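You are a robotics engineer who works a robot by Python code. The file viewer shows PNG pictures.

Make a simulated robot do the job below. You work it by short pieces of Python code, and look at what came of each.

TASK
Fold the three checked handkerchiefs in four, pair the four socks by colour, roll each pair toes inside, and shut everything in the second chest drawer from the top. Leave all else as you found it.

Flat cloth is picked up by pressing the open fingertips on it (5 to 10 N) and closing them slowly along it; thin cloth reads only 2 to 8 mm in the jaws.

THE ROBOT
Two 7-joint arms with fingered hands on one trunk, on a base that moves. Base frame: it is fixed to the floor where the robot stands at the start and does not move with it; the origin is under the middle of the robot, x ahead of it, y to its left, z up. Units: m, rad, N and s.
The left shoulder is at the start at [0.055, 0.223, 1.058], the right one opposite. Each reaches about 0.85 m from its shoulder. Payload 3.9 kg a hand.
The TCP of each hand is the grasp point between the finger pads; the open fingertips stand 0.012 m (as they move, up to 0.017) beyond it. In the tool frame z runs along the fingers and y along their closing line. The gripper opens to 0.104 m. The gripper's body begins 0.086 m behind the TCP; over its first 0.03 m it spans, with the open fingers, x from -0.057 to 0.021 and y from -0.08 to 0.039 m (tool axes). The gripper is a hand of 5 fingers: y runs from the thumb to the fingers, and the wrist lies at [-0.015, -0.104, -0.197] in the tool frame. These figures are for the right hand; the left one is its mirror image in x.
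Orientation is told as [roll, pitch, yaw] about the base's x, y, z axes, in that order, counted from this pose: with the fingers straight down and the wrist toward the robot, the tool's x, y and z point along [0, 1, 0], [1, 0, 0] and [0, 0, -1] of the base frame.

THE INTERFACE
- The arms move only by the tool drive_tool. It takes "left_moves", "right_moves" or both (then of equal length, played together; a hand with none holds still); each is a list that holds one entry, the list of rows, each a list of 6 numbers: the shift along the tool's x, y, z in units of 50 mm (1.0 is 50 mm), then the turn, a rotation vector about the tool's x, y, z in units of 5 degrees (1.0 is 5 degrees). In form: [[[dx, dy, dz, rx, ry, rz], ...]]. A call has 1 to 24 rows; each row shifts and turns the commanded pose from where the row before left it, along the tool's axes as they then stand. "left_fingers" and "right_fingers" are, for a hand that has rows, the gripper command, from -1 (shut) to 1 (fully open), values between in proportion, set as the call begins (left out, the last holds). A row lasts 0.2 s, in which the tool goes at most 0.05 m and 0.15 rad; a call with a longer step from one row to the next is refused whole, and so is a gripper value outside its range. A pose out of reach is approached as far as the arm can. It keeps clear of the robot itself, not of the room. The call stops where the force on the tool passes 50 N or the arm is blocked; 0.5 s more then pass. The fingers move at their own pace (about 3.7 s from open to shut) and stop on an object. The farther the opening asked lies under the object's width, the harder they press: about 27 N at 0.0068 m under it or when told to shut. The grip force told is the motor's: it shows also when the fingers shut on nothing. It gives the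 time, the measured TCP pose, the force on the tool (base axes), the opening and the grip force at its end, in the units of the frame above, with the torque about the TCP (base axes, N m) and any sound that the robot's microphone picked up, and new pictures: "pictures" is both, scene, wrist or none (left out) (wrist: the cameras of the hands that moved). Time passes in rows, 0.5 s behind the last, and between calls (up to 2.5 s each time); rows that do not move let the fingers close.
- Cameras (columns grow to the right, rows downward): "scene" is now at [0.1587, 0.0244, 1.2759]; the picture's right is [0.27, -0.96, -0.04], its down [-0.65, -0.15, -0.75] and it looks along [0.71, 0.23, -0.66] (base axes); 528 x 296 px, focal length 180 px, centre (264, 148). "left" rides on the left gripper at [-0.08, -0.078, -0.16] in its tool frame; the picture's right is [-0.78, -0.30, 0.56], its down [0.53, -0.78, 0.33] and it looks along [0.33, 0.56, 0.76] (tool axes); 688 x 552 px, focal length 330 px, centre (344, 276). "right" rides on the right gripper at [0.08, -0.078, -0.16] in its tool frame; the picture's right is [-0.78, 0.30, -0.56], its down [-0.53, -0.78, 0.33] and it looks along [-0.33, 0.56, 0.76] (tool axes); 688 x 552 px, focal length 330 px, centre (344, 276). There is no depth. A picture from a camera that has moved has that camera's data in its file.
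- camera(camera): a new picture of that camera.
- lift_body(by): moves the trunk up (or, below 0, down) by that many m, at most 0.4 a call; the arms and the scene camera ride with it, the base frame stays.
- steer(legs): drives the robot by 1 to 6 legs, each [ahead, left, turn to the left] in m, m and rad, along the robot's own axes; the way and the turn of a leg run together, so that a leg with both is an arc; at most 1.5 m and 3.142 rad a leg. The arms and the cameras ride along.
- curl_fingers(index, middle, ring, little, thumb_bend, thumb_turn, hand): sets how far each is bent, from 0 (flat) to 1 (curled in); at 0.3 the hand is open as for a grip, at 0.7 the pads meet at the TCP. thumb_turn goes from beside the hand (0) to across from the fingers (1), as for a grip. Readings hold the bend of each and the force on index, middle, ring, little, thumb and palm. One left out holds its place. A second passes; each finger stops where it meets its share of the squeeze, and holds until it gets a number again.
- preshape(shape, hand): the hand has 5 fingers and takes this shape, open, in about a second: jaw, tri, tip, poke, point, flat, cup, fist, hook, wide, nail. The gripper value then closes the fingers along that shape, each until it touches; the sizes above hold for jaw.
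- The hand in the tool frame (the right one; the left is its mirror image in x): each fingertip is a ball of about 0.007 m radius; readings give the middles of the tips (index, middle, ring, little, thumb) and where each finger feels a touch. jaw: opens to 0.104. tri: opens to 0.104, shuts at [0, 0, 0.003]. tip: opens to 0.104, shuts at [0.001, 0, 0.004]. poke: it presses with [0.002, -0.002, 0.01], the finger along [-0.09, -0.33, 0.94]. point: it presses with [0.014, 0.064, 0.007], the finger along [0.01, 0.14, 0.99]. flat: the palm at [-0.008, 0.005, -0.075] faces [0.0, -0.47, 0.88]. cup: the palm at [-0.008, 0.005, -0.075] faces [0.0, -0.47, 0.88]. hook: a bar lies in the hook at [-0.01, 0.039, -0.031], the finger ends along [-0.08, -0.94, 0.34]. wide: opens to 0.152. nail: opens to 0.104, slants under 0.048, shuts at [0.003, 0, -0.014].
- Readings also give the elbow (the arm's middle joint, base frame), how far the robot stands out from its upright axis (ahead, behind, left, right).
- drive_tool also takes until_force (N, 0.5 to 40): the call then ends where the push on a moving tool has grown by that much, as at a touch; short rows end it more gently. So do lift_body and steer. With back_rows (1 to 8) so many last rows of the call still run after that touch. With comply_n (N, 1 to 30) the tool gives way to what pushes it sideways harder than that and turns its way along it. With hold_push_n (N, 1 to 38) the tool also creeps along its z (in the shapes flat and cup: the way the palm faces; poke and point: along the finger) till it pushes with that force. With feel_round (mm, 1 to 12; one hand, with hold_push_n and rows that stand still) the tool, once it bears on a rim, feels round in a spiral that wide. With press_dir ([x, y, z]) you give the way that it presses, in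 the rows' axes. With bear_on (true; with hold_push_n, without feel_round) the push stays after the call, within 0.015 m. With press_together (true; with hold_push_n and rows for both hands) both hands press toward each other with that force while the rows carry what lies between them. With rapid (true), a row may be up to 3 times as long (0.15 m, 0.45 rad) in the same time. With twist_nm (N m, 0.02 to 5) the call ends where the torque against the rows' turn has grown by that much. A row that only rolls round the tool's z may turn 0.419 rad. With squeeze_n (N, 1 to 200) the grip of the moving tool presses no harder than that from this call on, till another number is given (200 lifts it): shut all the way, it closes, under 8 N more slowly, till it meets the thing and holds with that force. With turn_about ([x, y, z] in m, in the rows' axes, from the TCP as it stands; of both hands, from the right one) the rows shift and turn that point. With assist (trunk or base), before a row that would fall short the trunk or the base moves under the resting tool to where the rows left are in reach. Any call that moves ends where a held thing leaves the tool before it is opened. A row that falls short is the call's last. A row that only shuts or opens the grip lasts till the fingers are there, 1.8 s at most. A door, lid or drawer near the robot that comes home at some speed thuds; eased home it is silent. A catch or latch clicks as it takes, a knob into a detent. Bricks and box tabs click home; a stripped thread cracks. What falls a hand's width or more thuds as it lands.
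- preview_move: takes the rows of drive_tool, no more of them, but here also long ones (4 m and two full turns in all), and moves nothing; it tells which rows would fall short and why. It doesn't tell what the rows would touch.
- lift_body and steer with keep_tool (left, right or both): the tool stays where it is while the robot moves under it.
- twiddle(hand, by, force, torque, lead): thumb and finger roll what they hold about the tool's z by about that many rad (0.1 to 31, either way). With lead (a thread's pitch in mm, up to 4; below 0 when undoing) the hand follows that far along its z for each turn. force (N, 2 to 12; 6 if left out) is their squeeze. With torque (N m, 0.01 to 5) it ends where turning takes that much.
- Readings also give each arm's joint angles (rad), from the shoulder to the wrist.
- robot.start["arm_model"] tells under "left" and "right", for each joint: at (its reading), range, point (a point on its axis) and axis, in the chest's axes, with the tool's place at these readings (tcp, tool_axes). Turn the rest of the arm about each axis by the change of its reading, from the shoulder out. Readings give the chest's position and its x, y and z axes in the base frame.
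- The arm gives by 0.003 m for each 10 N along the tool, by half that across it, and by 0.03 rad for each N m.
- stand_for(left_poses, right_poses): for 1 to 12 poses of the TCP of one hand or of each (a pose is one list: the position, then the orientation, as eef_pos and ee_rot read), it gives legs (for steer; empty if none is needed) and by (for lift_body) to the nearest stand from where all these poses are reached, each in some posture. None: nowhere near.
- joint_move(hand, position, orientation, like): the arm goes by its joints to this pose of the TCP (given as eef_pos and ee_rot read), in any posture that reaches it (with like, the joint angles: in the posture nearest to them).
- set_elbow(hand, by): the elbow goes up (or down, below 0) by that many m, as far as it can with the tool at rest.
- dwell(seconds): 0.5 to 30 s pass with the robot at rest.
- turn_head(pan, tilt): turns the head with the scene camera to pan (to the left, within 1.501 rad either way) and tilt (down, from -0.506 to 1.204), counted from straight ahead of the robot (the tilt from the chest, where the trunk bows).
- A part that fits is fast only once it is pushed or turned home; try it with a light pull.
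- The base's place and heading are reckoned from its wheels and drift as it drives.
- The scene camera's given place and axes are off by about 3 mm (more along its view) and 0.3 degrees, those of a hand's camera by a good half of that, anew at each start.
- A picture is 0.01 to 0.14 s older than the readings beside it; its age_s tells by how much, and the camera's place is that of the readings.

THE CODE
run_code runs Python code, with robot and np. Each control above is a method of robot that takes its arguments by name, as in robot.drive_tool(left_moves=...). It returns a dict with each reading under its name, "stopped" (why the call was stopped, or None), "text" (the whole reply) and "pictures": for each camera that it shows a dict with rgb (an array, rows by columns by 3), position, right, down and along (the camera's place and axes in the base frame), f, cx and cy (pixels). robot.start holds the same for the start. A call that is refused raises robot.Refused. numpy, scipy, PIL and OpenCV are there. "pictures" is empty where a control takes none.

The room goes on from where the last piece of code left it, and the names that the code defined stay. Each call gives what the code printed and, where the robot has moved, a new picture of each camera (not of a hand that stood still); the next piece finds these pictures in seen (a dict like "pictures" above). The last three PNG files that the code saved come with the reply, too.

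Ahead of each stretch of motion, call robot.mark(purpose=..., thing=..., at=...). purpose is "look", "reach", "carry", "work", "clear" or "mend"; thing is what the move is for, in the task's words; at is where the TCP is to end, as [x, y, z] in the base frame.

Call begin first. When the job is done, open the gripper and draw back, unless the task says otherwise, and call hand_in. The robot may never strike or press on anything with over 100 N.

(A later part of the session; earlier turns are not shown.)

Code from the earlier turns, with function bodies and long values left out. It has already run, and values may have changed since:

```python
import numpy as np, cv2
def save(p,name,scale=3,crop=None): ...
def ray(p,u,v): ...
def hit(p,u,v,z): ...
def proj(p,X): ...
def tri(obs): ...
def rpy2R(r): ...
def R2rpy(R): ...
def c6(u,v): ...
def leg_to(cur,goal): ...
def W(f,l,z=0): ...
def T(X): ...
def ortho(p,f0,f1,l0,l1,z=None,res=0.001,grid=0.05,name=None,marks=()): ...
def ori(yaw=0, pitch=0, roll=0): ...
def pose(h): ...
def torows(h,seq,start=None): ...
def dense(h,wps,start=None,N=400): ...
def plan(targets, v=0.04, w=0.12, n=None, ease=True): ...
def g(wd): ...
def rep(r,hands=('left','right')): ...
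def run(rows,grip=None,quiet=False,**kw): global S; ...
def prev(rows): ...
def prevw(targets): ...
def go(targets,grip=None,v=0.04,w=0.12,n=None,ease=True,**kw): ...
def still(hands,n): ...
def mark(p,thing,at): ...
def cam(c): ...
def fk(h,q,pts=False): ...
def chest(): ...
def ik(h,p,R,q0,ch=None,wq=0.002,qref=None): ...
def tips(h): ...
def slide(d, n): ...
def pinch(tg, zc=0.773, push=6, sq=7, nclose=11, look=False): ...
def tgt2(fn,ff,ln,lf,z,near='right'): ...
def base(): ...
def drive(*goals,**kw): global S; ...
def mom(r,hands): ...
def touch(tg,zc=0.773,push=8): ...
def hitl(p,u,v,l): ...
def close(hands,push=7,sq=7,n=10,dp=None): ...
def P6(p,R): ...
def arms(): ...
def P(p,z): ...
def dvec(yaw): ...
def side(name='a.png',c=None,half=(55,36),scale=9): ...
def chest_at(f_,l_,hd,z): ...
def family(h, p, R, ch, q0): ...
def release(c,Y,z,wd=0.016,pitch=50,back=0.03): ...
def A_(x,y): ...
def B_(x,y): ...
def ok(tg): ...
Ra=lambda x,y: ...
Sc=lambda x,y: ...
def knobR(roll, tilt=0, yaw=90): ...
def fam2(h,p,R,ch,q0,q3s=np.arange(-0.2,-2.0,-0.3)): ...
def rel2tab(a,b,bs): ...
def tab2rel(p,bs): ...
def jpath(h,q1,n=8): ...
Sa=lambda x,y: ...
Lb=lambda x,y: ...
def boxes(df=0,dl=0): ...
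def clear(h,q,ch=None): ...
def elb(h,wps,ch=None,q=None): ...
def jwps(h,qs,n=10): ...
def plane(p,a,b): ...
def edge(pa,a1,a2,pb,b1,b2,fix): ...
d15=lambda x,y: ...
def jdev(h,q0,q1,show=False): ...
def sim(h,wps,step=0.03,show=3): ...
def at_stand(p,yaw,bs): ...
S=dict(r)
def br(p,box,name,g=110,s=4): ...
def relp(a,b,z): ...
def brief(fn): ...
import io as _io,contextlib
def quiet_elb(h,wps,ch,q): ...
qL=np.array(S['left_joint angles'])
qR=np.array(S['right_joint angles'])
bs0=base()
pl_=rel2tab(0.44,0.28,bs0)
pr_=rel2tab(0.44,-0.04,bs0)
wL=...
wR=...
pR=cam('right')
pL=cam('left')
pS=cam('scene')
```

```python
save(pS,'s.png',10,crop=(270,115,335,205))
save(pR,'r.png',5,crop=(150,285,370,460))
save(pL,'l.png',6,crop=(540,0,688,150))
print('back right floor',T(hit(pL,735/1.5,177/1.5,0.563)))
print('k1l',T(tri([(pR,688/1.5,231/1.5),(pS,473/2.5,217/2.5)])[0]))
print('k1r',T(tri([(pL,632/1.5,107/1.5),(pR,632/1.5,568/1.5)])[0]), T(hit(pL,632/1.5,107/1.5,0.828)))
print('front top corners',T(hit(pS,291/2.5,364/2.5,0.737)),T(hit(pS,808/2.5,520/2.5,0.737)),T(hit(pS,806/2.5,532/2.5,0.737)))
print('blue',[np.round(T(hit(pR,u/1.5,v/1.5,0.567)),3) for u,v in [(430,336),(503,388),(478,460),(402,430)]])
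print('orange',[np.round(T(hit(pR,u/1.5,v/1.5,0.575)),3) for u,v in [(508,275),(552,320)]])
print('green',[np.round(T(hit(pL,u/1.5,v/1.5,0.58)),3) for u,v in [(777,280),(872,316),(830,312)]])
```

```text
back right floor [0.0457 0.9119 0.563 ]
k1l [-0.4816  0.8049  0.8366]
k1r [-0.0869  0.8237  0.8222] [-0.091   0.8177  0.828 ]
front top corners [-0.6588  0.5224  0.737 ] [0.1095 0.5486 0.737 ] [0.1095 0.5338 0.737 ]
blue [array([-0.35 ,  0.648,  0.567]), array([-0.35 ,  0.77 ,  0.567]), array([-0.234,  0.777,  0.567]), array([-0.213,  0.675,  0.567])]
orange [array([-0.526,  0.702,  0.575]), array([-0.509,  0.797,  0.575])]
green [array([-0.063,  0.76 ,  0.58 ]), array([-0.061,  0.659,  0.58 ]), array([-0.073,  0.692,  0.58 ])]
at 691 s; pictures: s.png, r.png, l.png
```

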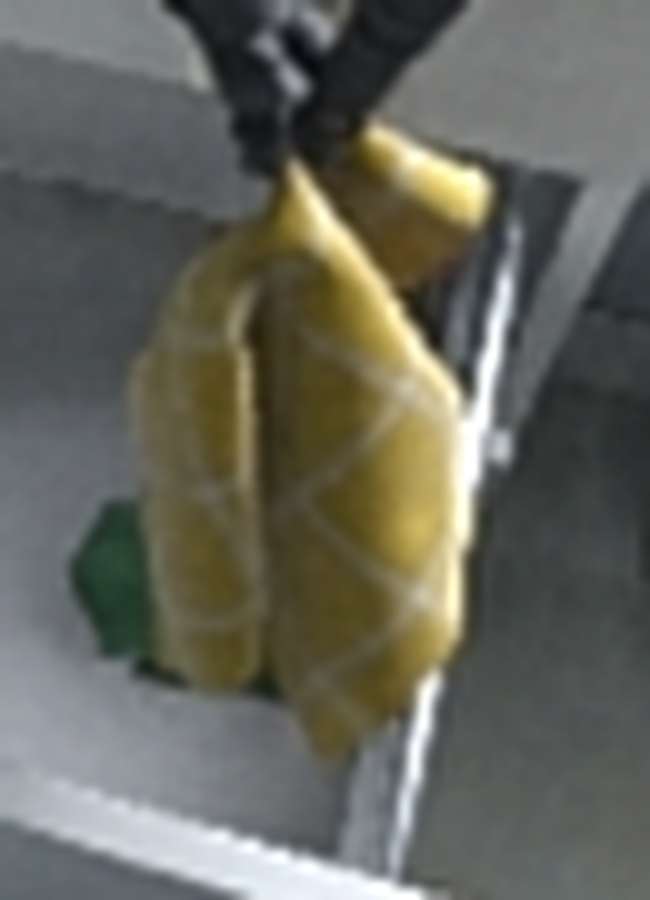

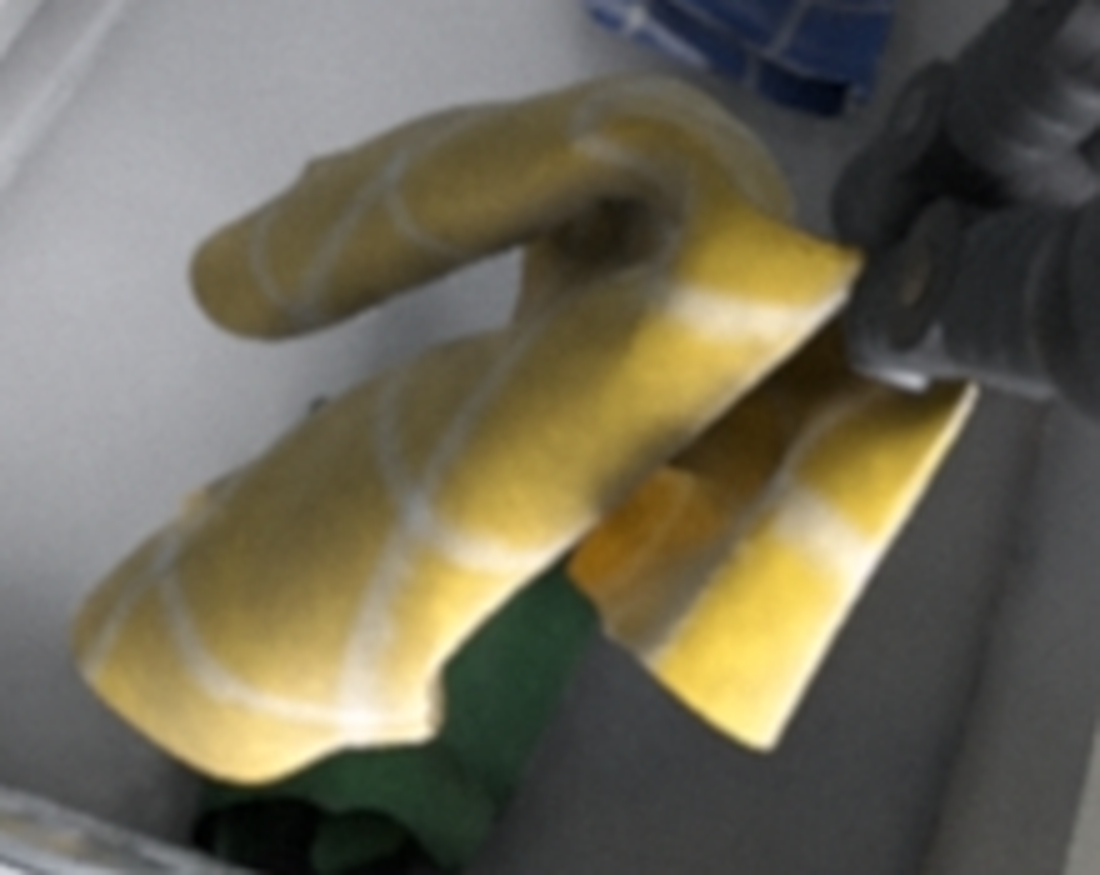

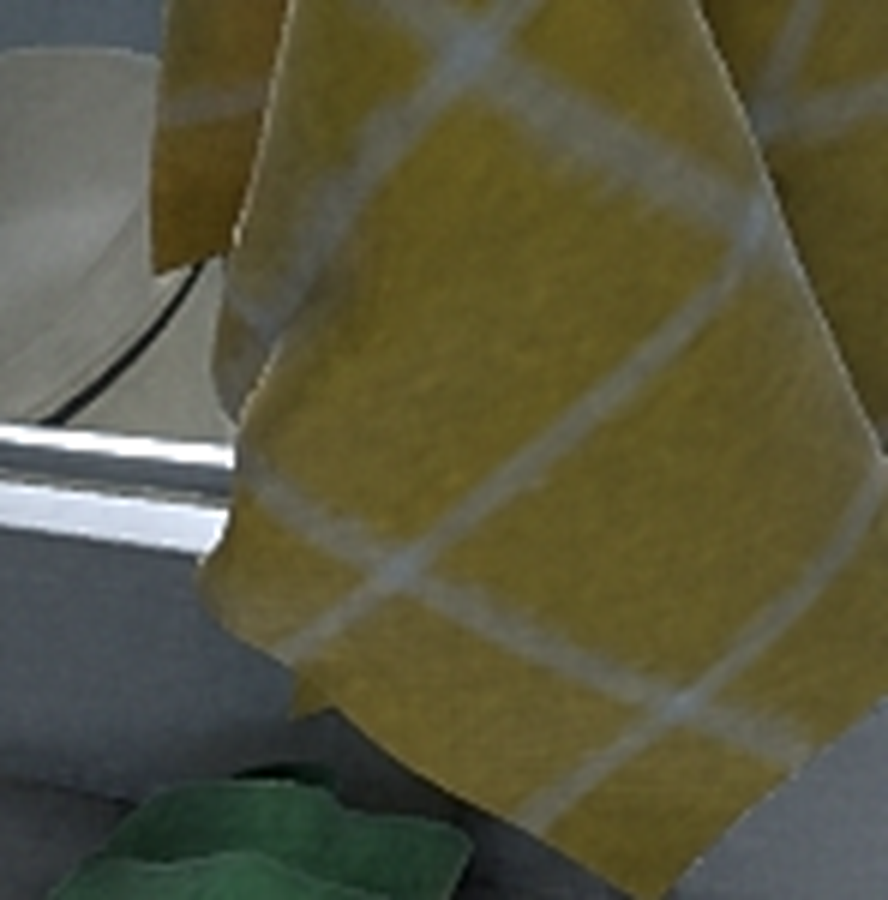

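```python
BX=boxes(-0.007,-0.032)
wL=[((-0.385,0.625,0.895),ori(78,1)),((-0.425,0.64,0.80),ori(88,-3)),((-0.436,0.624,0.70),ori(92,-6))]
wL2=[((-0.436,0.644,0.675),ori(92,-6)),((-0.436,0.688,0.648),ori(92,-6)),((-0.436,0.729,0.612),ori(92,-6)),((-0.436,0.765,0.579),ori(92,-5))]
assert ok({'left':wL+wL2})
elb('left',wL+wL2)
mark('carry','red handkerchief into the second drawer',(-0.436,0.765,0.579))
r=go({'left':wL},v=0.022)
pL=cam('left');pR=cam('right')
save(pL,'l.png',1.5);save(pR,'r.png',4,crop=(240,80,420,260))
```

```text
left [-0.385  0.625  0.895] err 0.000 0.00 elbow [-0.501  0.245  0.998] q [ 0.89  1.17 -0.57  1.94  1.29 -1.23  0.14] (0.136, 'hand', 'top')
  left [-0.425  0.64   0.8  ] err 0.000 0.00 elbow [-0.491  0.249  0.969] q [ 0.78  1.1  -0.65  1.77  1.1  -1.12  0.21] (0.107, 'hand', 'k1l')
  left [-0.436  0.624  0.7  ] err 0.000 0.00 elbow [-0.48   0.241  0.94 ] q [ 0.63  1.04 -0.71  1.65  0.98 -0.96  0.24] (0.074, 'hand', 'front')
  left [-0.436  0.644  0.675] err 0.000 0.00 elbow [-0.467  0.261  0.923] q [ 0.66  0.96 -0.73  1.53  0.95 -0.93  0.2 ] (0.06, 'hand', 'front')
  left [-0.436  0.688  0.648] err 0.000 0.00 elbow [-0.443  0.305  0.904] q [ 0.76  0.8  -0.77  1.3   0.94 -0.91  0.09] (0.073, 'hand', 'front')
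  left [-0.436  0.729  0.612] err 0.000 0.00 elbow [-0.41   0.354  0.892] q [ 0.85  0.63 -0.8   0.99  0.96 -0.82 -0.05] (0.061, 'fore', 'front')
  left [-0.436  0.765  0.579] err 0.000 0.00 elbow [-0.366  0.407  0.894] q [ 0.96  0.44 -0.78  0.6   1.04 -0.7  -0.3 ] (0.052, 'fore', 'front')
t 698.0 stopped: None
  left [-0.436   0.6247  0.7002] rpy [ 0.3  5.9 91.8] F [-0.7  0.5  0.6] w 0.0 gf 7.3 ff [0.0, 0.1, 0.0, 0.0, 0.0, 0.0]
  > left joints allow a turn about the tool's z of: [2.094, -3.142]
at 698 s; pictures: scene, left, l.png, r.png
```

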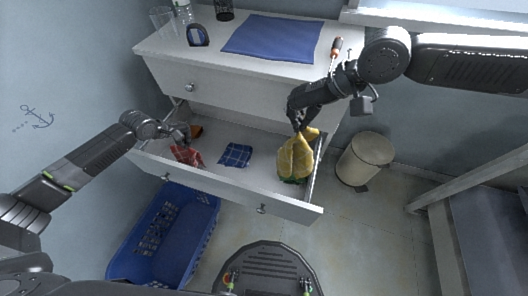

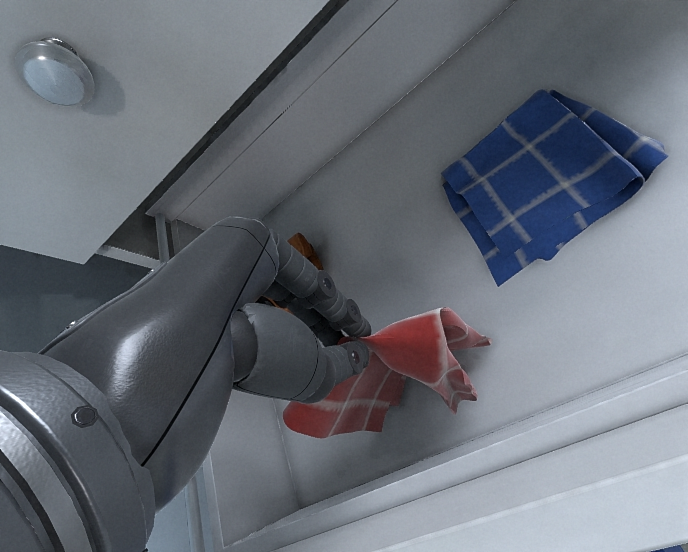

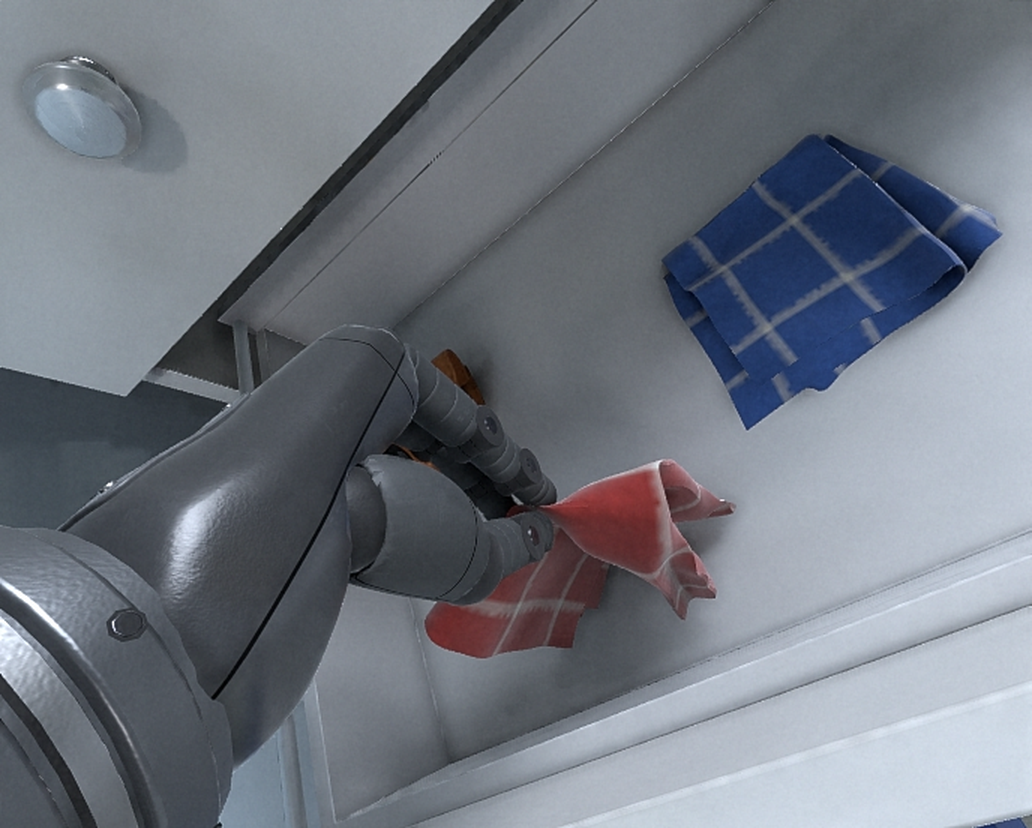

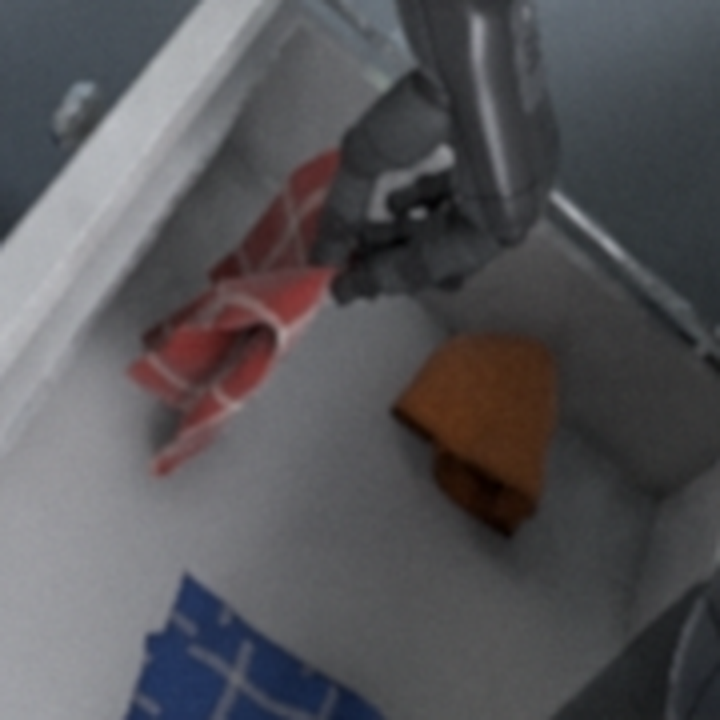

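```python
wL2=[((-0.434,0.644,0.675),ori(92,-6)),((-0.432,0.688,0.648),ori(92,-6)),((-0.43,0.729,0.612),ori(92,-6)),((-0.43,0.765,0.579),ori(92,-5))]
r=go({'left':wL2},v=0.014)
pL=cam('left');pR=cam('right')
br(pL,(200,200,688,552),'l.png',g=150,s=2);br(pR,(240,110,420,290),'r.png',g=170,s=4)
```

```text
t 702.4 stopped: None
  left [-0.4302  0.7643  0.5793] rpy [ 0.   5.3 92.1] F [-0.5  0.6  1.3] w 0.0 gf 7.2 ff [0.0, 0.0, 0.0, 0.0, 0.0, 0.0]
  > left joints allow a turn about the tool's z of: [0.175, -1.222]
at 702 s; pictures: scene, left, l.png, r.png
```

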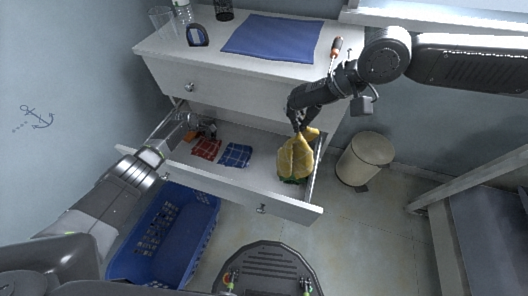

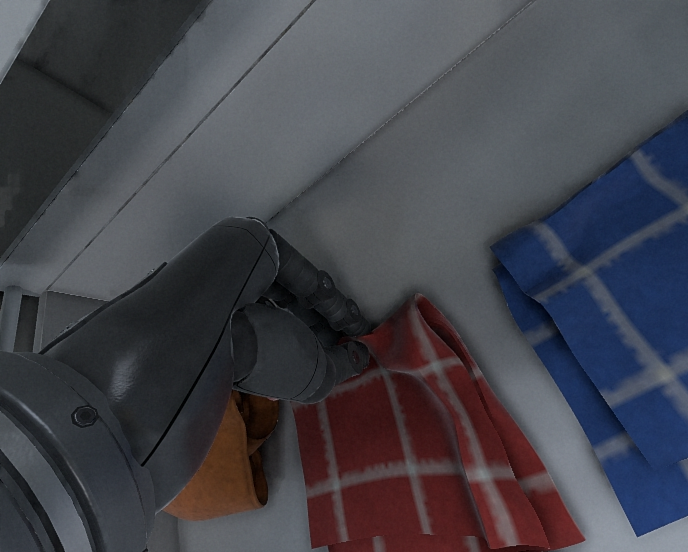

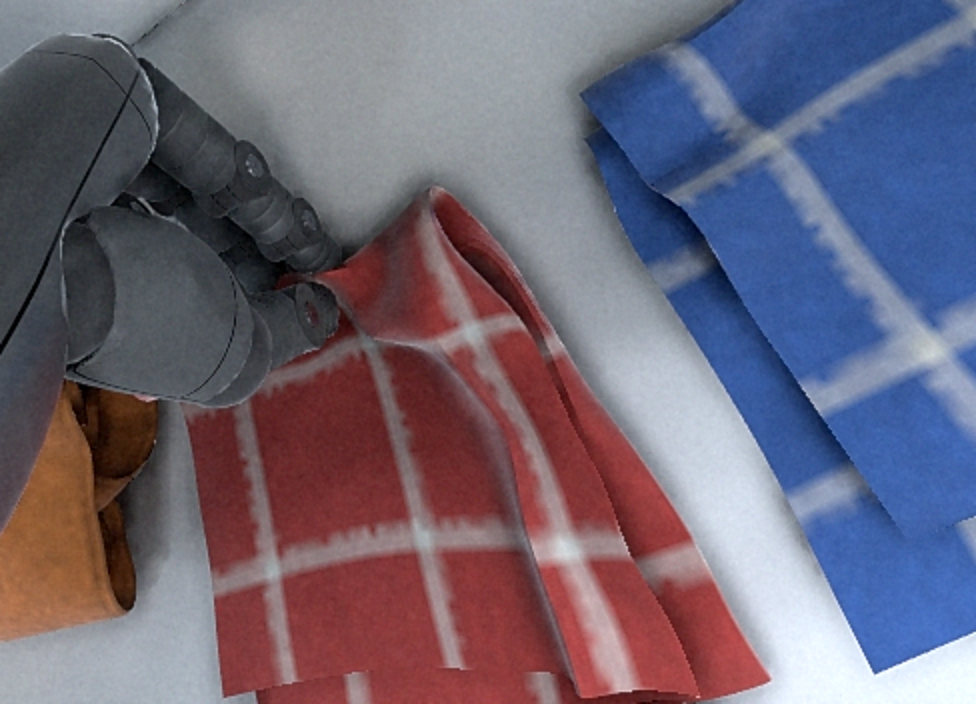

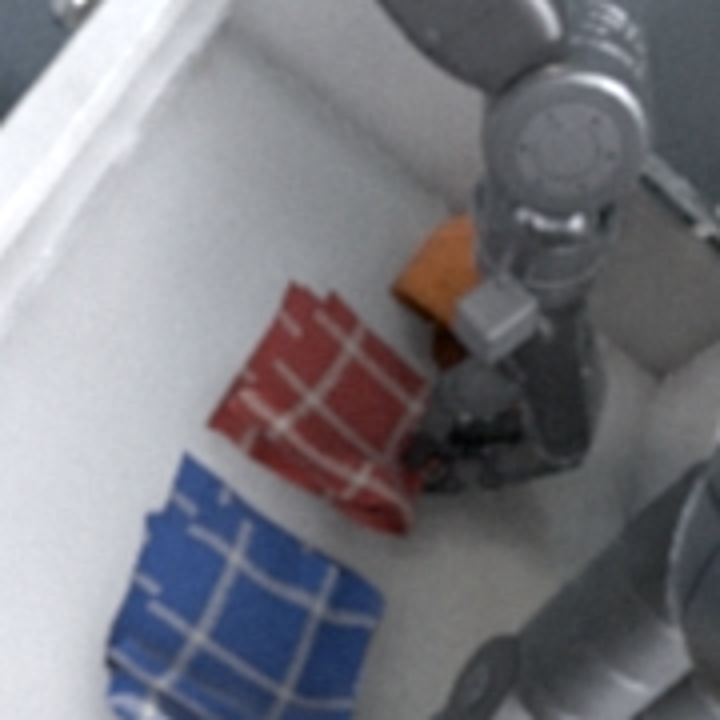

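```python
mark('clear','red handkerchief',(-0.41,0.70,0.74))
up=plan({'left':[((-0.43,0.762,0.605),ori(92,-5)),((-0.425,0.745,0.655),ori(88,-4)),((-0.405,0.70,0.73),ori(80,-2))]},n=11)['left']
r=run({'left':list(still(['left'],5)['left'])+list(up)},grip={'left':0.03})
pL=cam('left');pR=cam('right');pS=cam('scene')
ortho(pL,-0.60,-0.18,0.58,0.84,z=0.567,res=0.0004,grid=0.02,name='a.png')
save(pS,'s.png',10,crop=(265,115,335,205))
save(pR,'r.png',5,crop=(150,285,370,460))
```

```text
t 706.8 stopped: None
  left [-0.4059  0.6998  0.7294] rpy [-0.2  1.8 80.1] F [-0.5  0.3  0.2] w 0.0298 gf 0.0 ff [0.1, 0.1, 0.0, 0.0, 0.1, 0.1]
  > left joints allow a turn about the tool's z of: [1.396, -2.967]
at 707 s; pictures: scene, left, a.png, s.png, r.png
```

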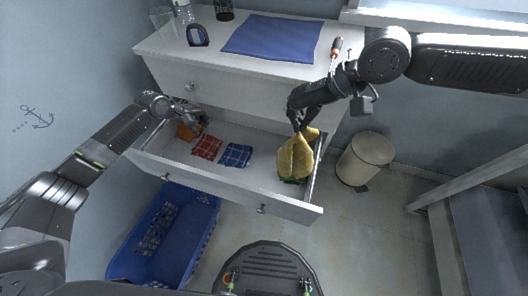

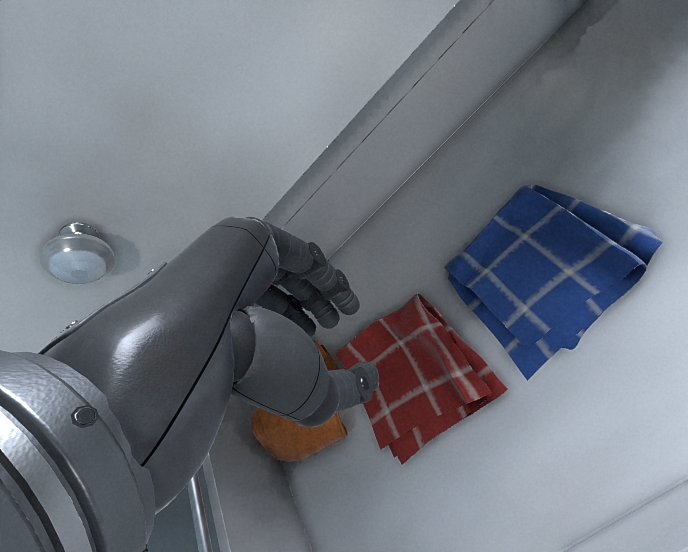

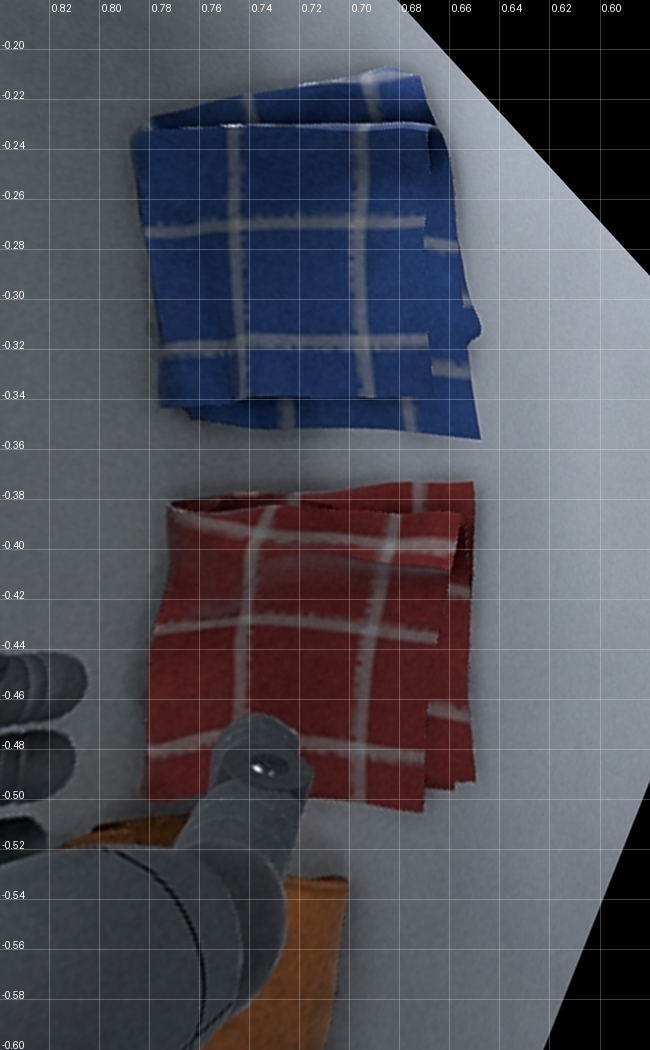

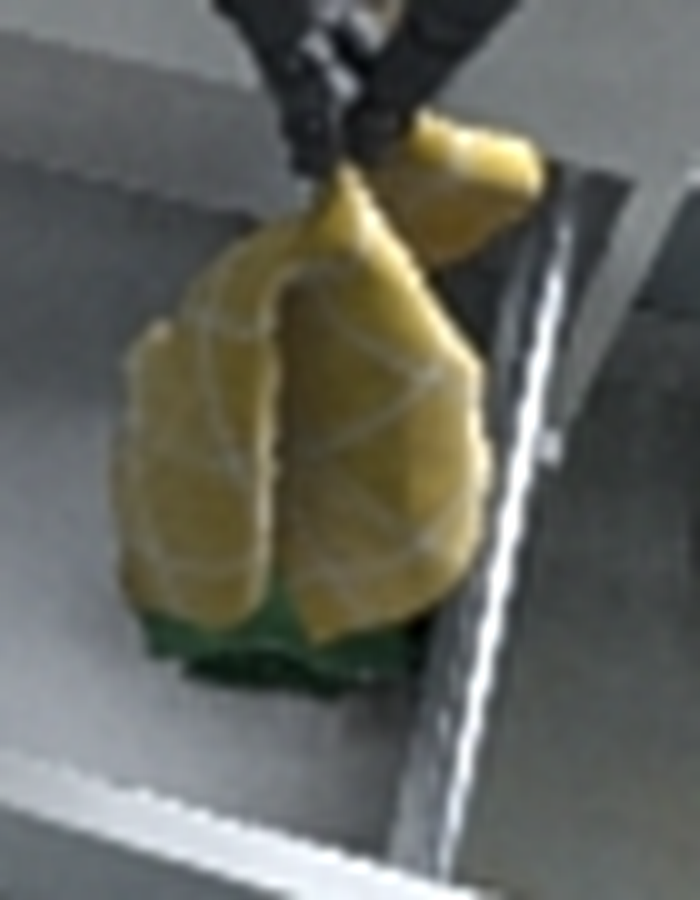

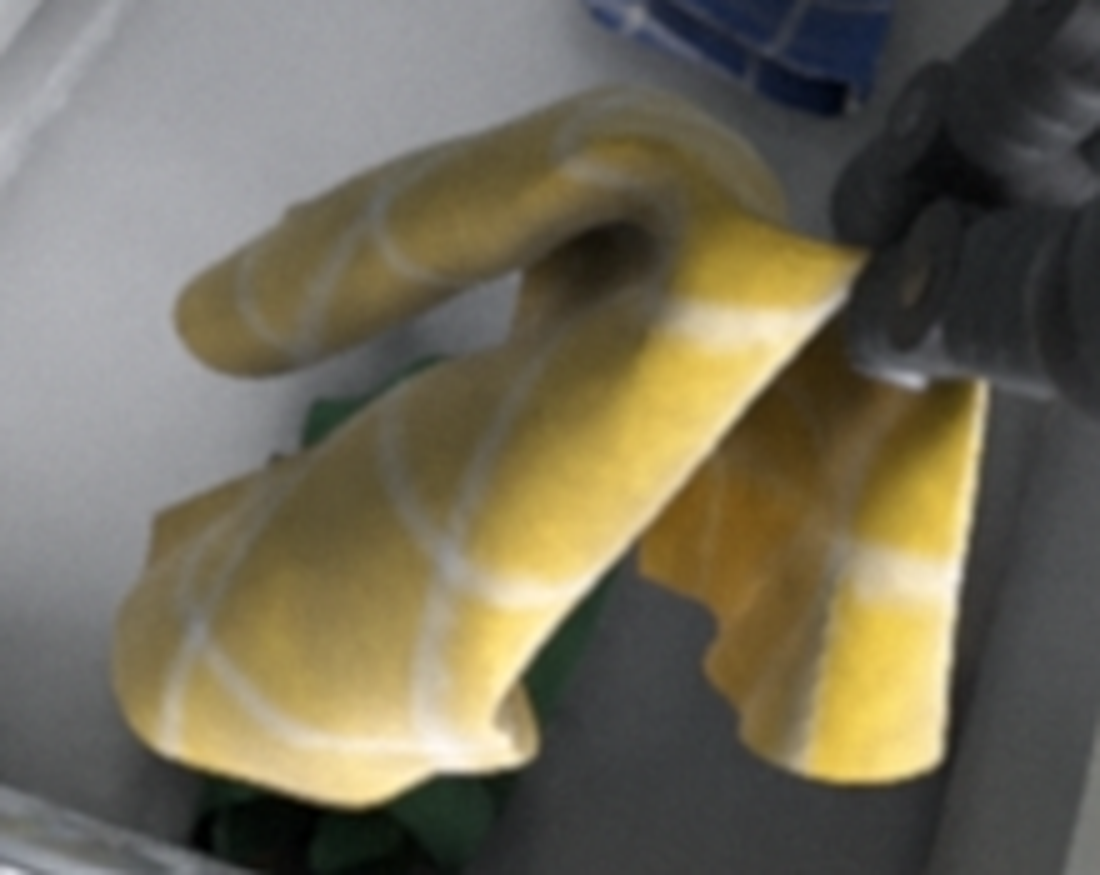

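```python
for nm,obs in {'lobe thumb':[(pS,265+315/10,115+640/10),(pR,150+155/5,285+515/5)],'lobe finger':[(pS,265+215/10,115+625/10),(pR,150+290/5,285+210/5)],'short tip':[(pS,265+540/10,115+165/10),(pR,150+985/5,285+385/5)]}.items():
    X,e=tri(obs);print(nm,T(X),e)
bs0=base()
def relp(a,b,z): 
    p=rel2tab(a,b,bs0); return (p[0],p[1],z)
wL=[((-0.375,0.64,0.81),ori(66,0)),(relp(0.44,0.30,0.89),ori(bs0[2]-55,0))]
wR=[(relp(0.435,-0.03,0.99),ori(bs0[2]+78,0)),(relp(0.42,0.0,1.045),ori(bs0[2]+84,0))]
print(ok({'left':wL,'right':wR}))
qL=elb('left',wL);qR=elb('right',wR)
chT=chest_at(0.47,0.315,0,1.09)
elb('right',[((0.85,0.36,0.99),ori(88,0)),((0.95,0.36,0.90),ori(88,0)),((1.07,0.36,0.785),ori(85,0))],ch=chT,q=qR)
```

```text
lobe thumb [0.01   0.6181 0.7302] [array([-0.4, -0.4]), array([-1.8,  1.5])]
lobe finger [-0.0297  0.5997  0.7726] [array([-2.4, -3.4]), array([-14.,   7.])]
short tip [0.0205 0.6216 0.9931] [array([-1. , -4.8]), array([-32.9,   6.2])]
True
  left [-0.375  0.64   0.81 ] err 0.000 0.00 elbow [-0.489  0.256  0.966] q [ 0.79  1.08 -0.65  1.79  1.32 -1.09 -0.18] (0.116, 'hand', 'k1l')
  left [-0.357  0.575  0.89 ] err 0.000 0.00 elbow [-0.507  0.221  1.01 ] q [ 0.82  1.25 -0.53  1.96  1.66 -1.24 -0.41] (0.174, 'hand', 'top')
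  right [-0.036  0.651  0.99 ] err 0.000 0.00 elbow [0.364 0.608 1.19 ] q [ 2.1   0.66 -1.75  1.87  2.03 -0.91 -0.23] (0.143, 'hand', 'top')
  right [-0.062  0.629  1.045] err 0.000 0.00 elbow [0.337 0.609 1.212] q [ 2.15  0.57 -1.65  1.79  2.15 -1.02 -0.29] (0.198, 'hand', 'top')
  right [0.85 0.36 0.99] err 0.000 0.00 elbow [ 0.797 -0.041  1.205] q [ 2.11  0.47 -1.72  1.93  2.03 -0.85 -0.16] (0.796, 'cam', 'front')
  right [0.95 0.36 0.9 ] err 0.000 0.00 elbow [ 0.828 -0.014  1.134] q [ 1.86  0.39 -1.76  1.59  2.01 -0.85 -0.48] (0.84, 'cam', 'front')
  right [1.07  0.36  0.785] err 0.000 0.00 elbow [0.845 0.067 1.041] q [ 1.57  0.14 -1.7   0.88  2.09 -0.94 -0.95] (0.869, 'elbow', 'front')
at 707 s; pictures: scene
```

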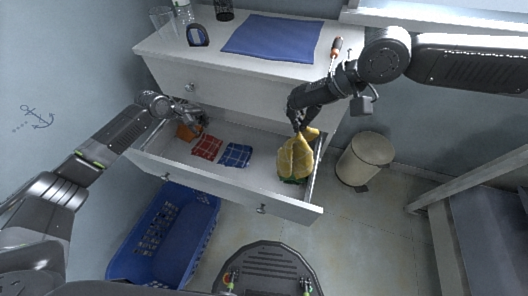

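```python
mark('mend','yellow handkerchief, come open: back to the table',(0.88,0.31,1.045))
r=go({'left':wL,'right':wR},grip={'left':0.05},v=0.035)
r=drive((0.08,0.145,100),(0.16,0.115,51),(0.47,0.30,3.5))
pR=cam('right');pL=cam('left');pS=cam('scene')
save(pS,'s.png',2.5)
print(T(pose('left')[0]),T(pose('right')[0]))
```

```text
t 709.3 stopped: None
  left [-0.3575  0.574   0.8901] rpy [-0.2  0.2 49.3] F [-0.1  0.2  0.2] w 0.0491 gf 0.1 ff [0.0, 0.0, 0.0, 0.1, 0.0, 0.0]
  right [-0.062   0.6287  1.0454] rpy [   0.    -0.1 -172. ] F [-0.5 -0.1  0.1] w 0.0 gf 7.3 ff [0.0, 0.0, 0.0, 0.1, 0.0, 0.1]
  > left joints allow a turn about the tool's z of: [2.793, -2.967]
  > right joints allow a turn about the tool's z of: [3.316, -2.443]
base [0.4645 0.3111 7.563 ] None [0.51, 0.41, 0.61, 0.44]
[0.8617 0.6683 0.8903] [0.8829 0.3691 1.0451]
at 716 s; pictures: scene, right, left, s.png
```

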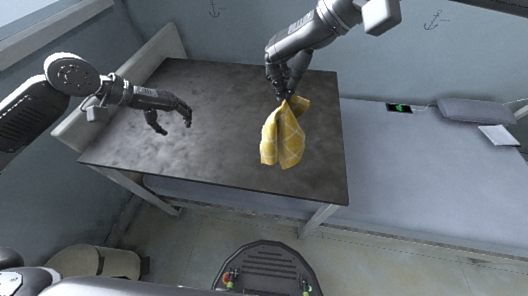

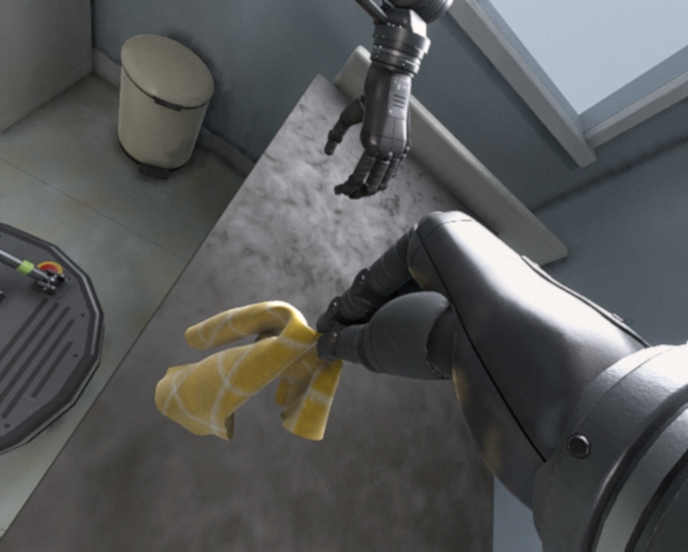

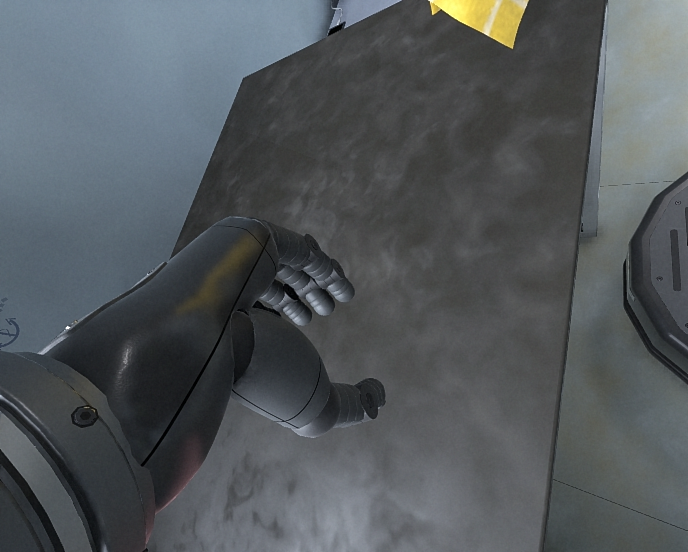

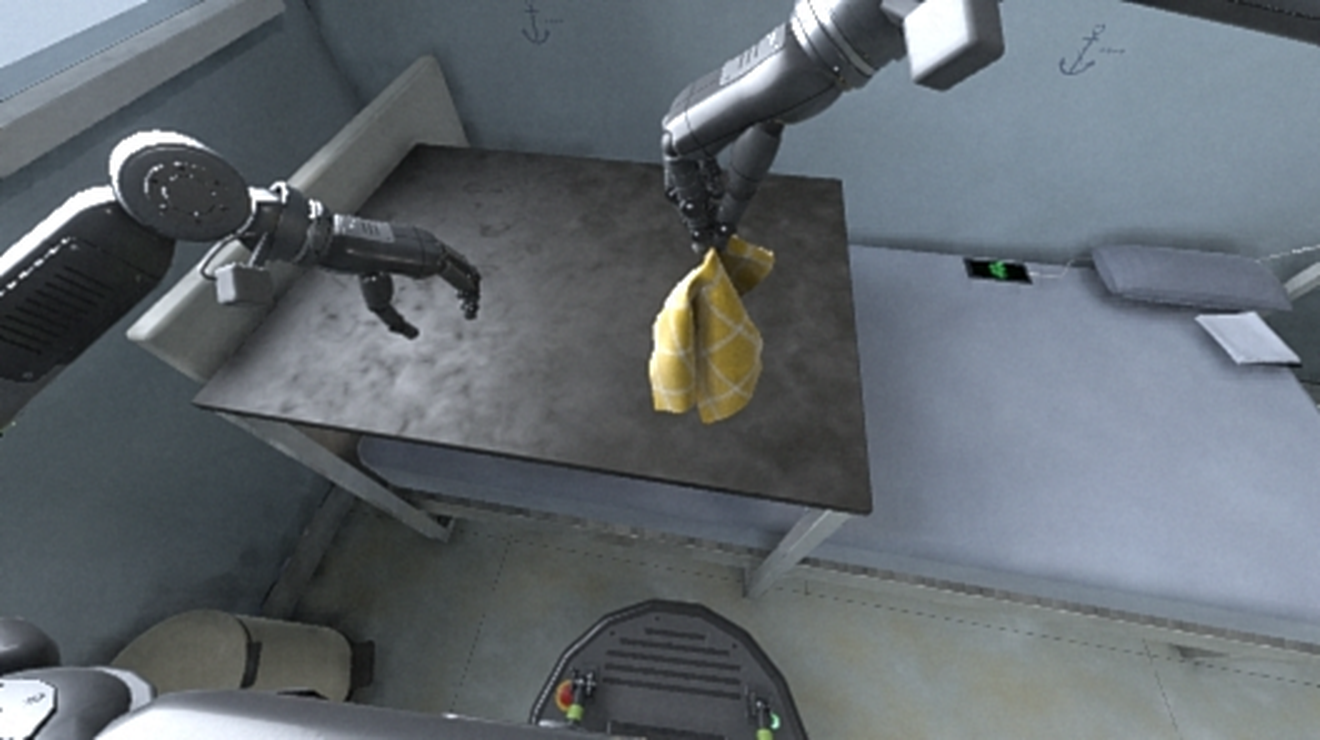

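```python
for nm,uv in {'near right':(871,512),'near left':(195,404),'far right':(841,180),'far left':(417,145)}.items():
    print(nm,T(hit(pS,uv[0]/2.5,uv[1]/2.5,0.76)))
print(T(hit(pL,605,20,0.76)),T(hit(pL,543,540,0.76)))
for nm,obs in {'finger lobe corner':[(pS,683/2.5,412/2.5),(pL,514,48)],'thumb lobe':[(pS,708/2.5,422/2.5),(pR,165,378)]}.items():
    X,e=tri(obs);print(nm,T(X),e)
save(pS,'a.png',9,crop=(245,80,325,180));save(pR,'b.png',4,crop=(140,280,370,460))
```

```text
near right [0.8031 0.1428 0.76  ]
near left [0.745  1.0322 0.76  ]
far right [1.4627 0.1846 0.76  ]
far left [1.3978 1.0775 0.76  ]
[0.7867 0.3191 0.76  ] [0.7586 0.7515 0.76  ]
finger lobe corner [0.8501 0.3782 0.8084] [array([-0.6,  1.8]), array([-6.3, -1.4])]
thumb lobe [0.8277 0.3415 0.8476] [array([1.4, 0.7]), array([ 3.7, -3.5])]
at 716 s; pictures: a.png, b.png
```

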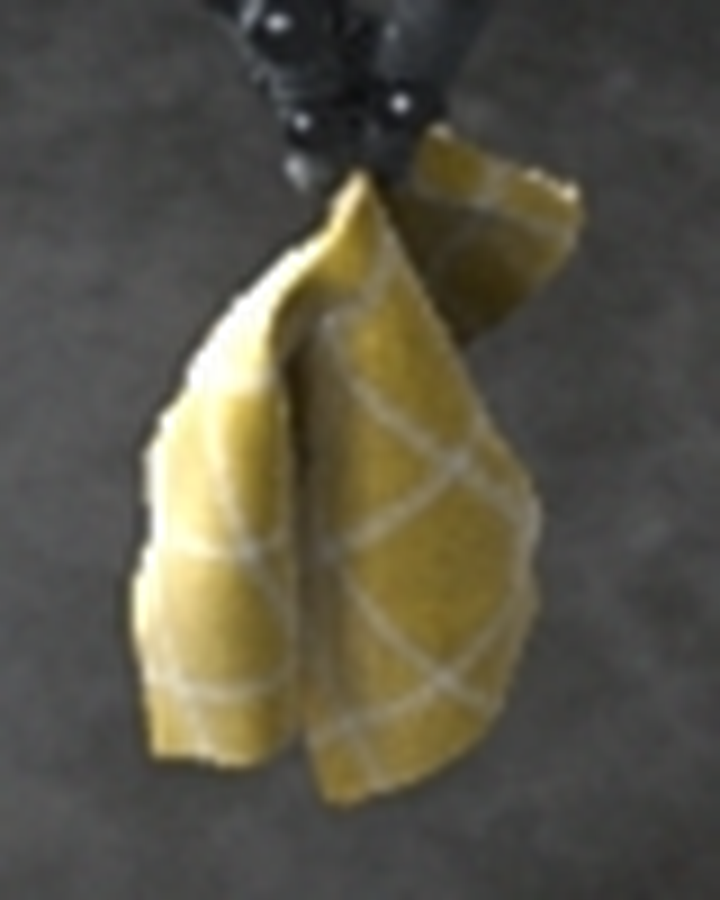

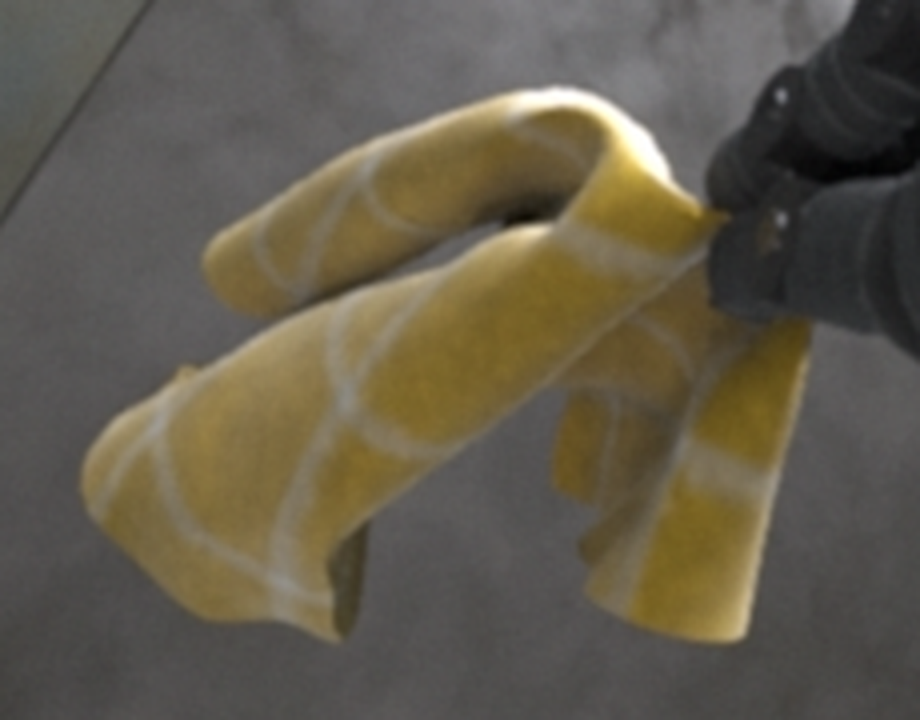

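```python
wR=[((0.852,0.375,0.995),ori(92,0)),((0.885,0.378,0.965),ori(92,0)),((0.94,0.382,0.925),ori(91,0)),((0.995,0.386,0.885),ori(90,0))]
assert ok({'right':wR+[((1.08,0.39,0.785),ori(88,0))]})
mark('mend','spread the yellow handkerchief on the table',(1.07,0.39,0.785))
r=go({'right':wR},v=0.018)
pR=cam('right');pL=cam('left');pS=cam('scene')
save(pS,'a.png',7,crop=(220,80,340,190));save(pL,'b.png',3,crop=(280,0,620,240))
```

```text
t 721.7 stopped: None
  right [0.9948 0.3861 0.885 ] rpy [ 0.   0.  90.2] F [-0.1  0.6  0.1] w 0.0 gf 7.0 ff [0.0, 0.0, 0.0, 0.1, 0.0, 0.1]
  > right joints allow a turn about the tool's z of: [3.491, -1.396]
at 722 s; pictures: scene, right, a.png, b.png
```

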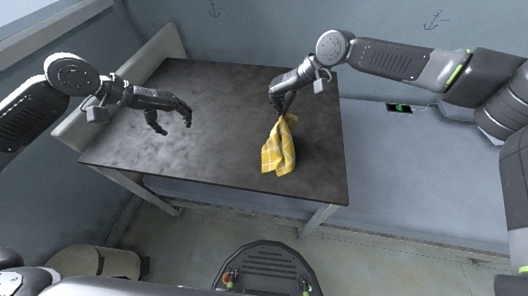

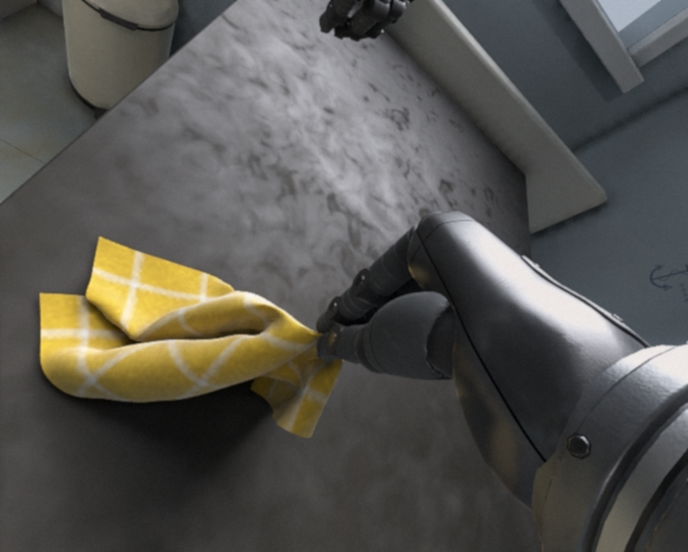

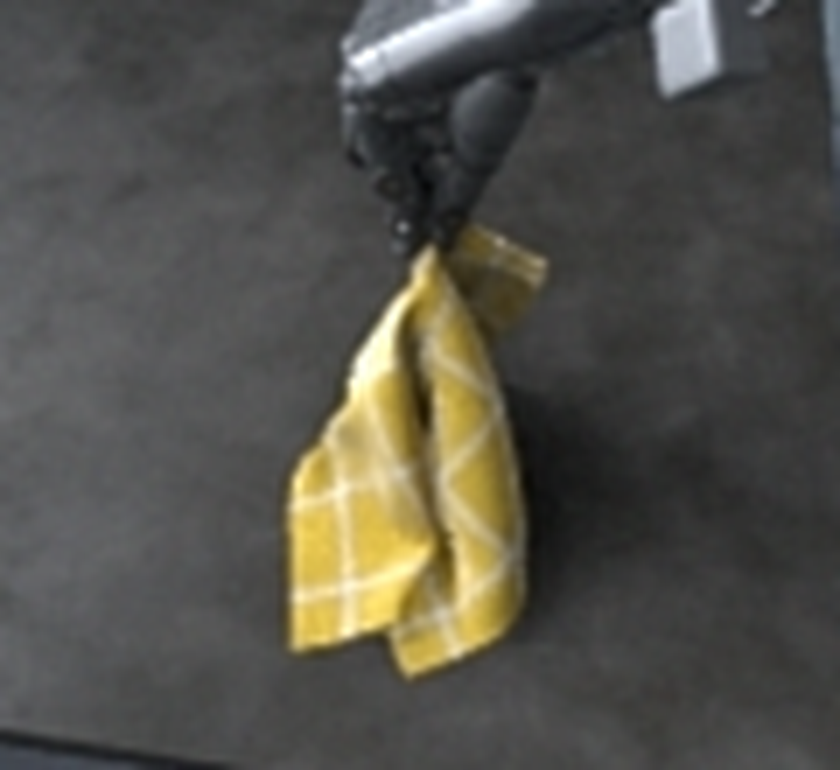

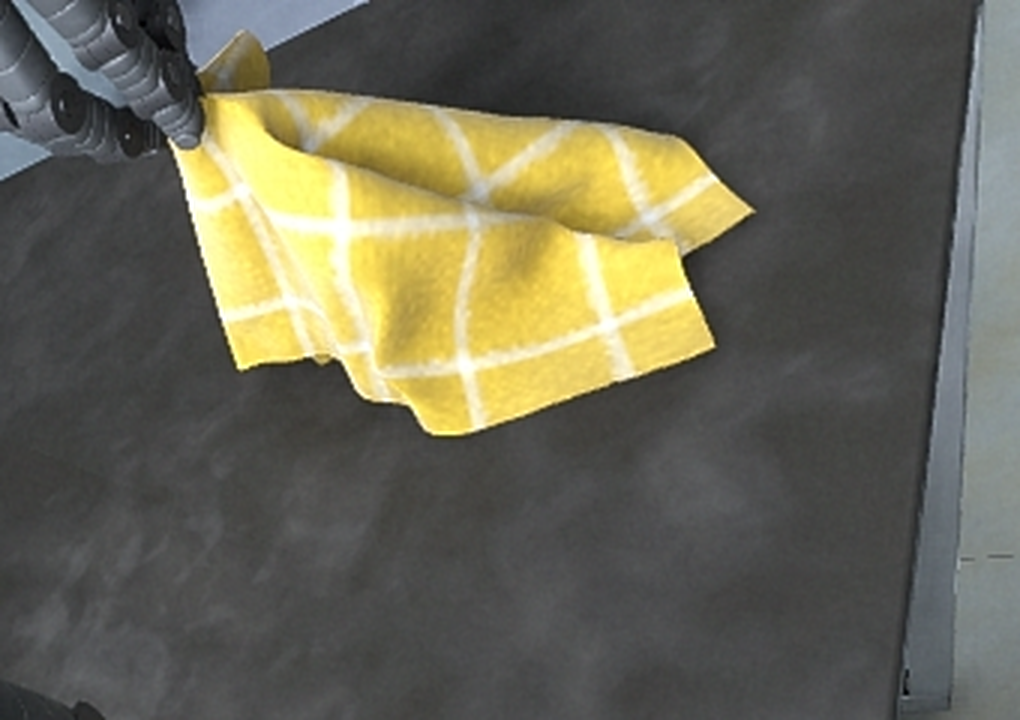

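```python
r=go({'right':[((1.025,0.388,0.84),ori(89,0)),((1.05,0.39,0.786),ori(88,0))]},v=0.018)
up=plan({'right':[((1.048,0.388,0.81),ori(88,0)),((1.0,0.35,0.86),ori(70,0)),((0.90,0.30,0.875),ori(45,0))]},n=12)['right']
r=run({'right':list(still(['right'],4)['right'])+list(up)},grip={'right':0.04})
pR=cam('right');pL=cam('left');pS=cam('scene')
ortho(pR,0.76,1.16,0.22,0.58,z=0.764,res=0.0004,grid=0.02,name='a.png')
ortho(pL,0.76,1.16,0.22,0.58,z=0.764,res=0.0004,grid=0.02,name='b.png')
save(pS,'c.png',7,crop=(220,80,340,190))
```

```text
t 725.0 stopped: None
  right [1.0498 0.3898 0.7866] rpy [ 0.3 -0.1 87.7] F [-0.3  0.5  0.3] w 0.0 gf 7.1 ff [0.0, 0.0, 0.0, 0.0, 0.1, 0.0]
  > right joints allow a turn about the tool's z of: [0.349, -0.524]
t 729.5 stopped: None
  right [0.9    0.3002 0.8739] rpy [-0.2 -0.4 45. ] F [-0.1  0.6  0.5] w 0.0403 gf 0.1 ff [0.1, 0.0, 0.0, 0.0, 0.1, 0.0]
  > right joints allow a turn about the tool's z of: [2.094, -0.349]
at 730 s; pictures: scene, right, a.png, b.png, c.png
```

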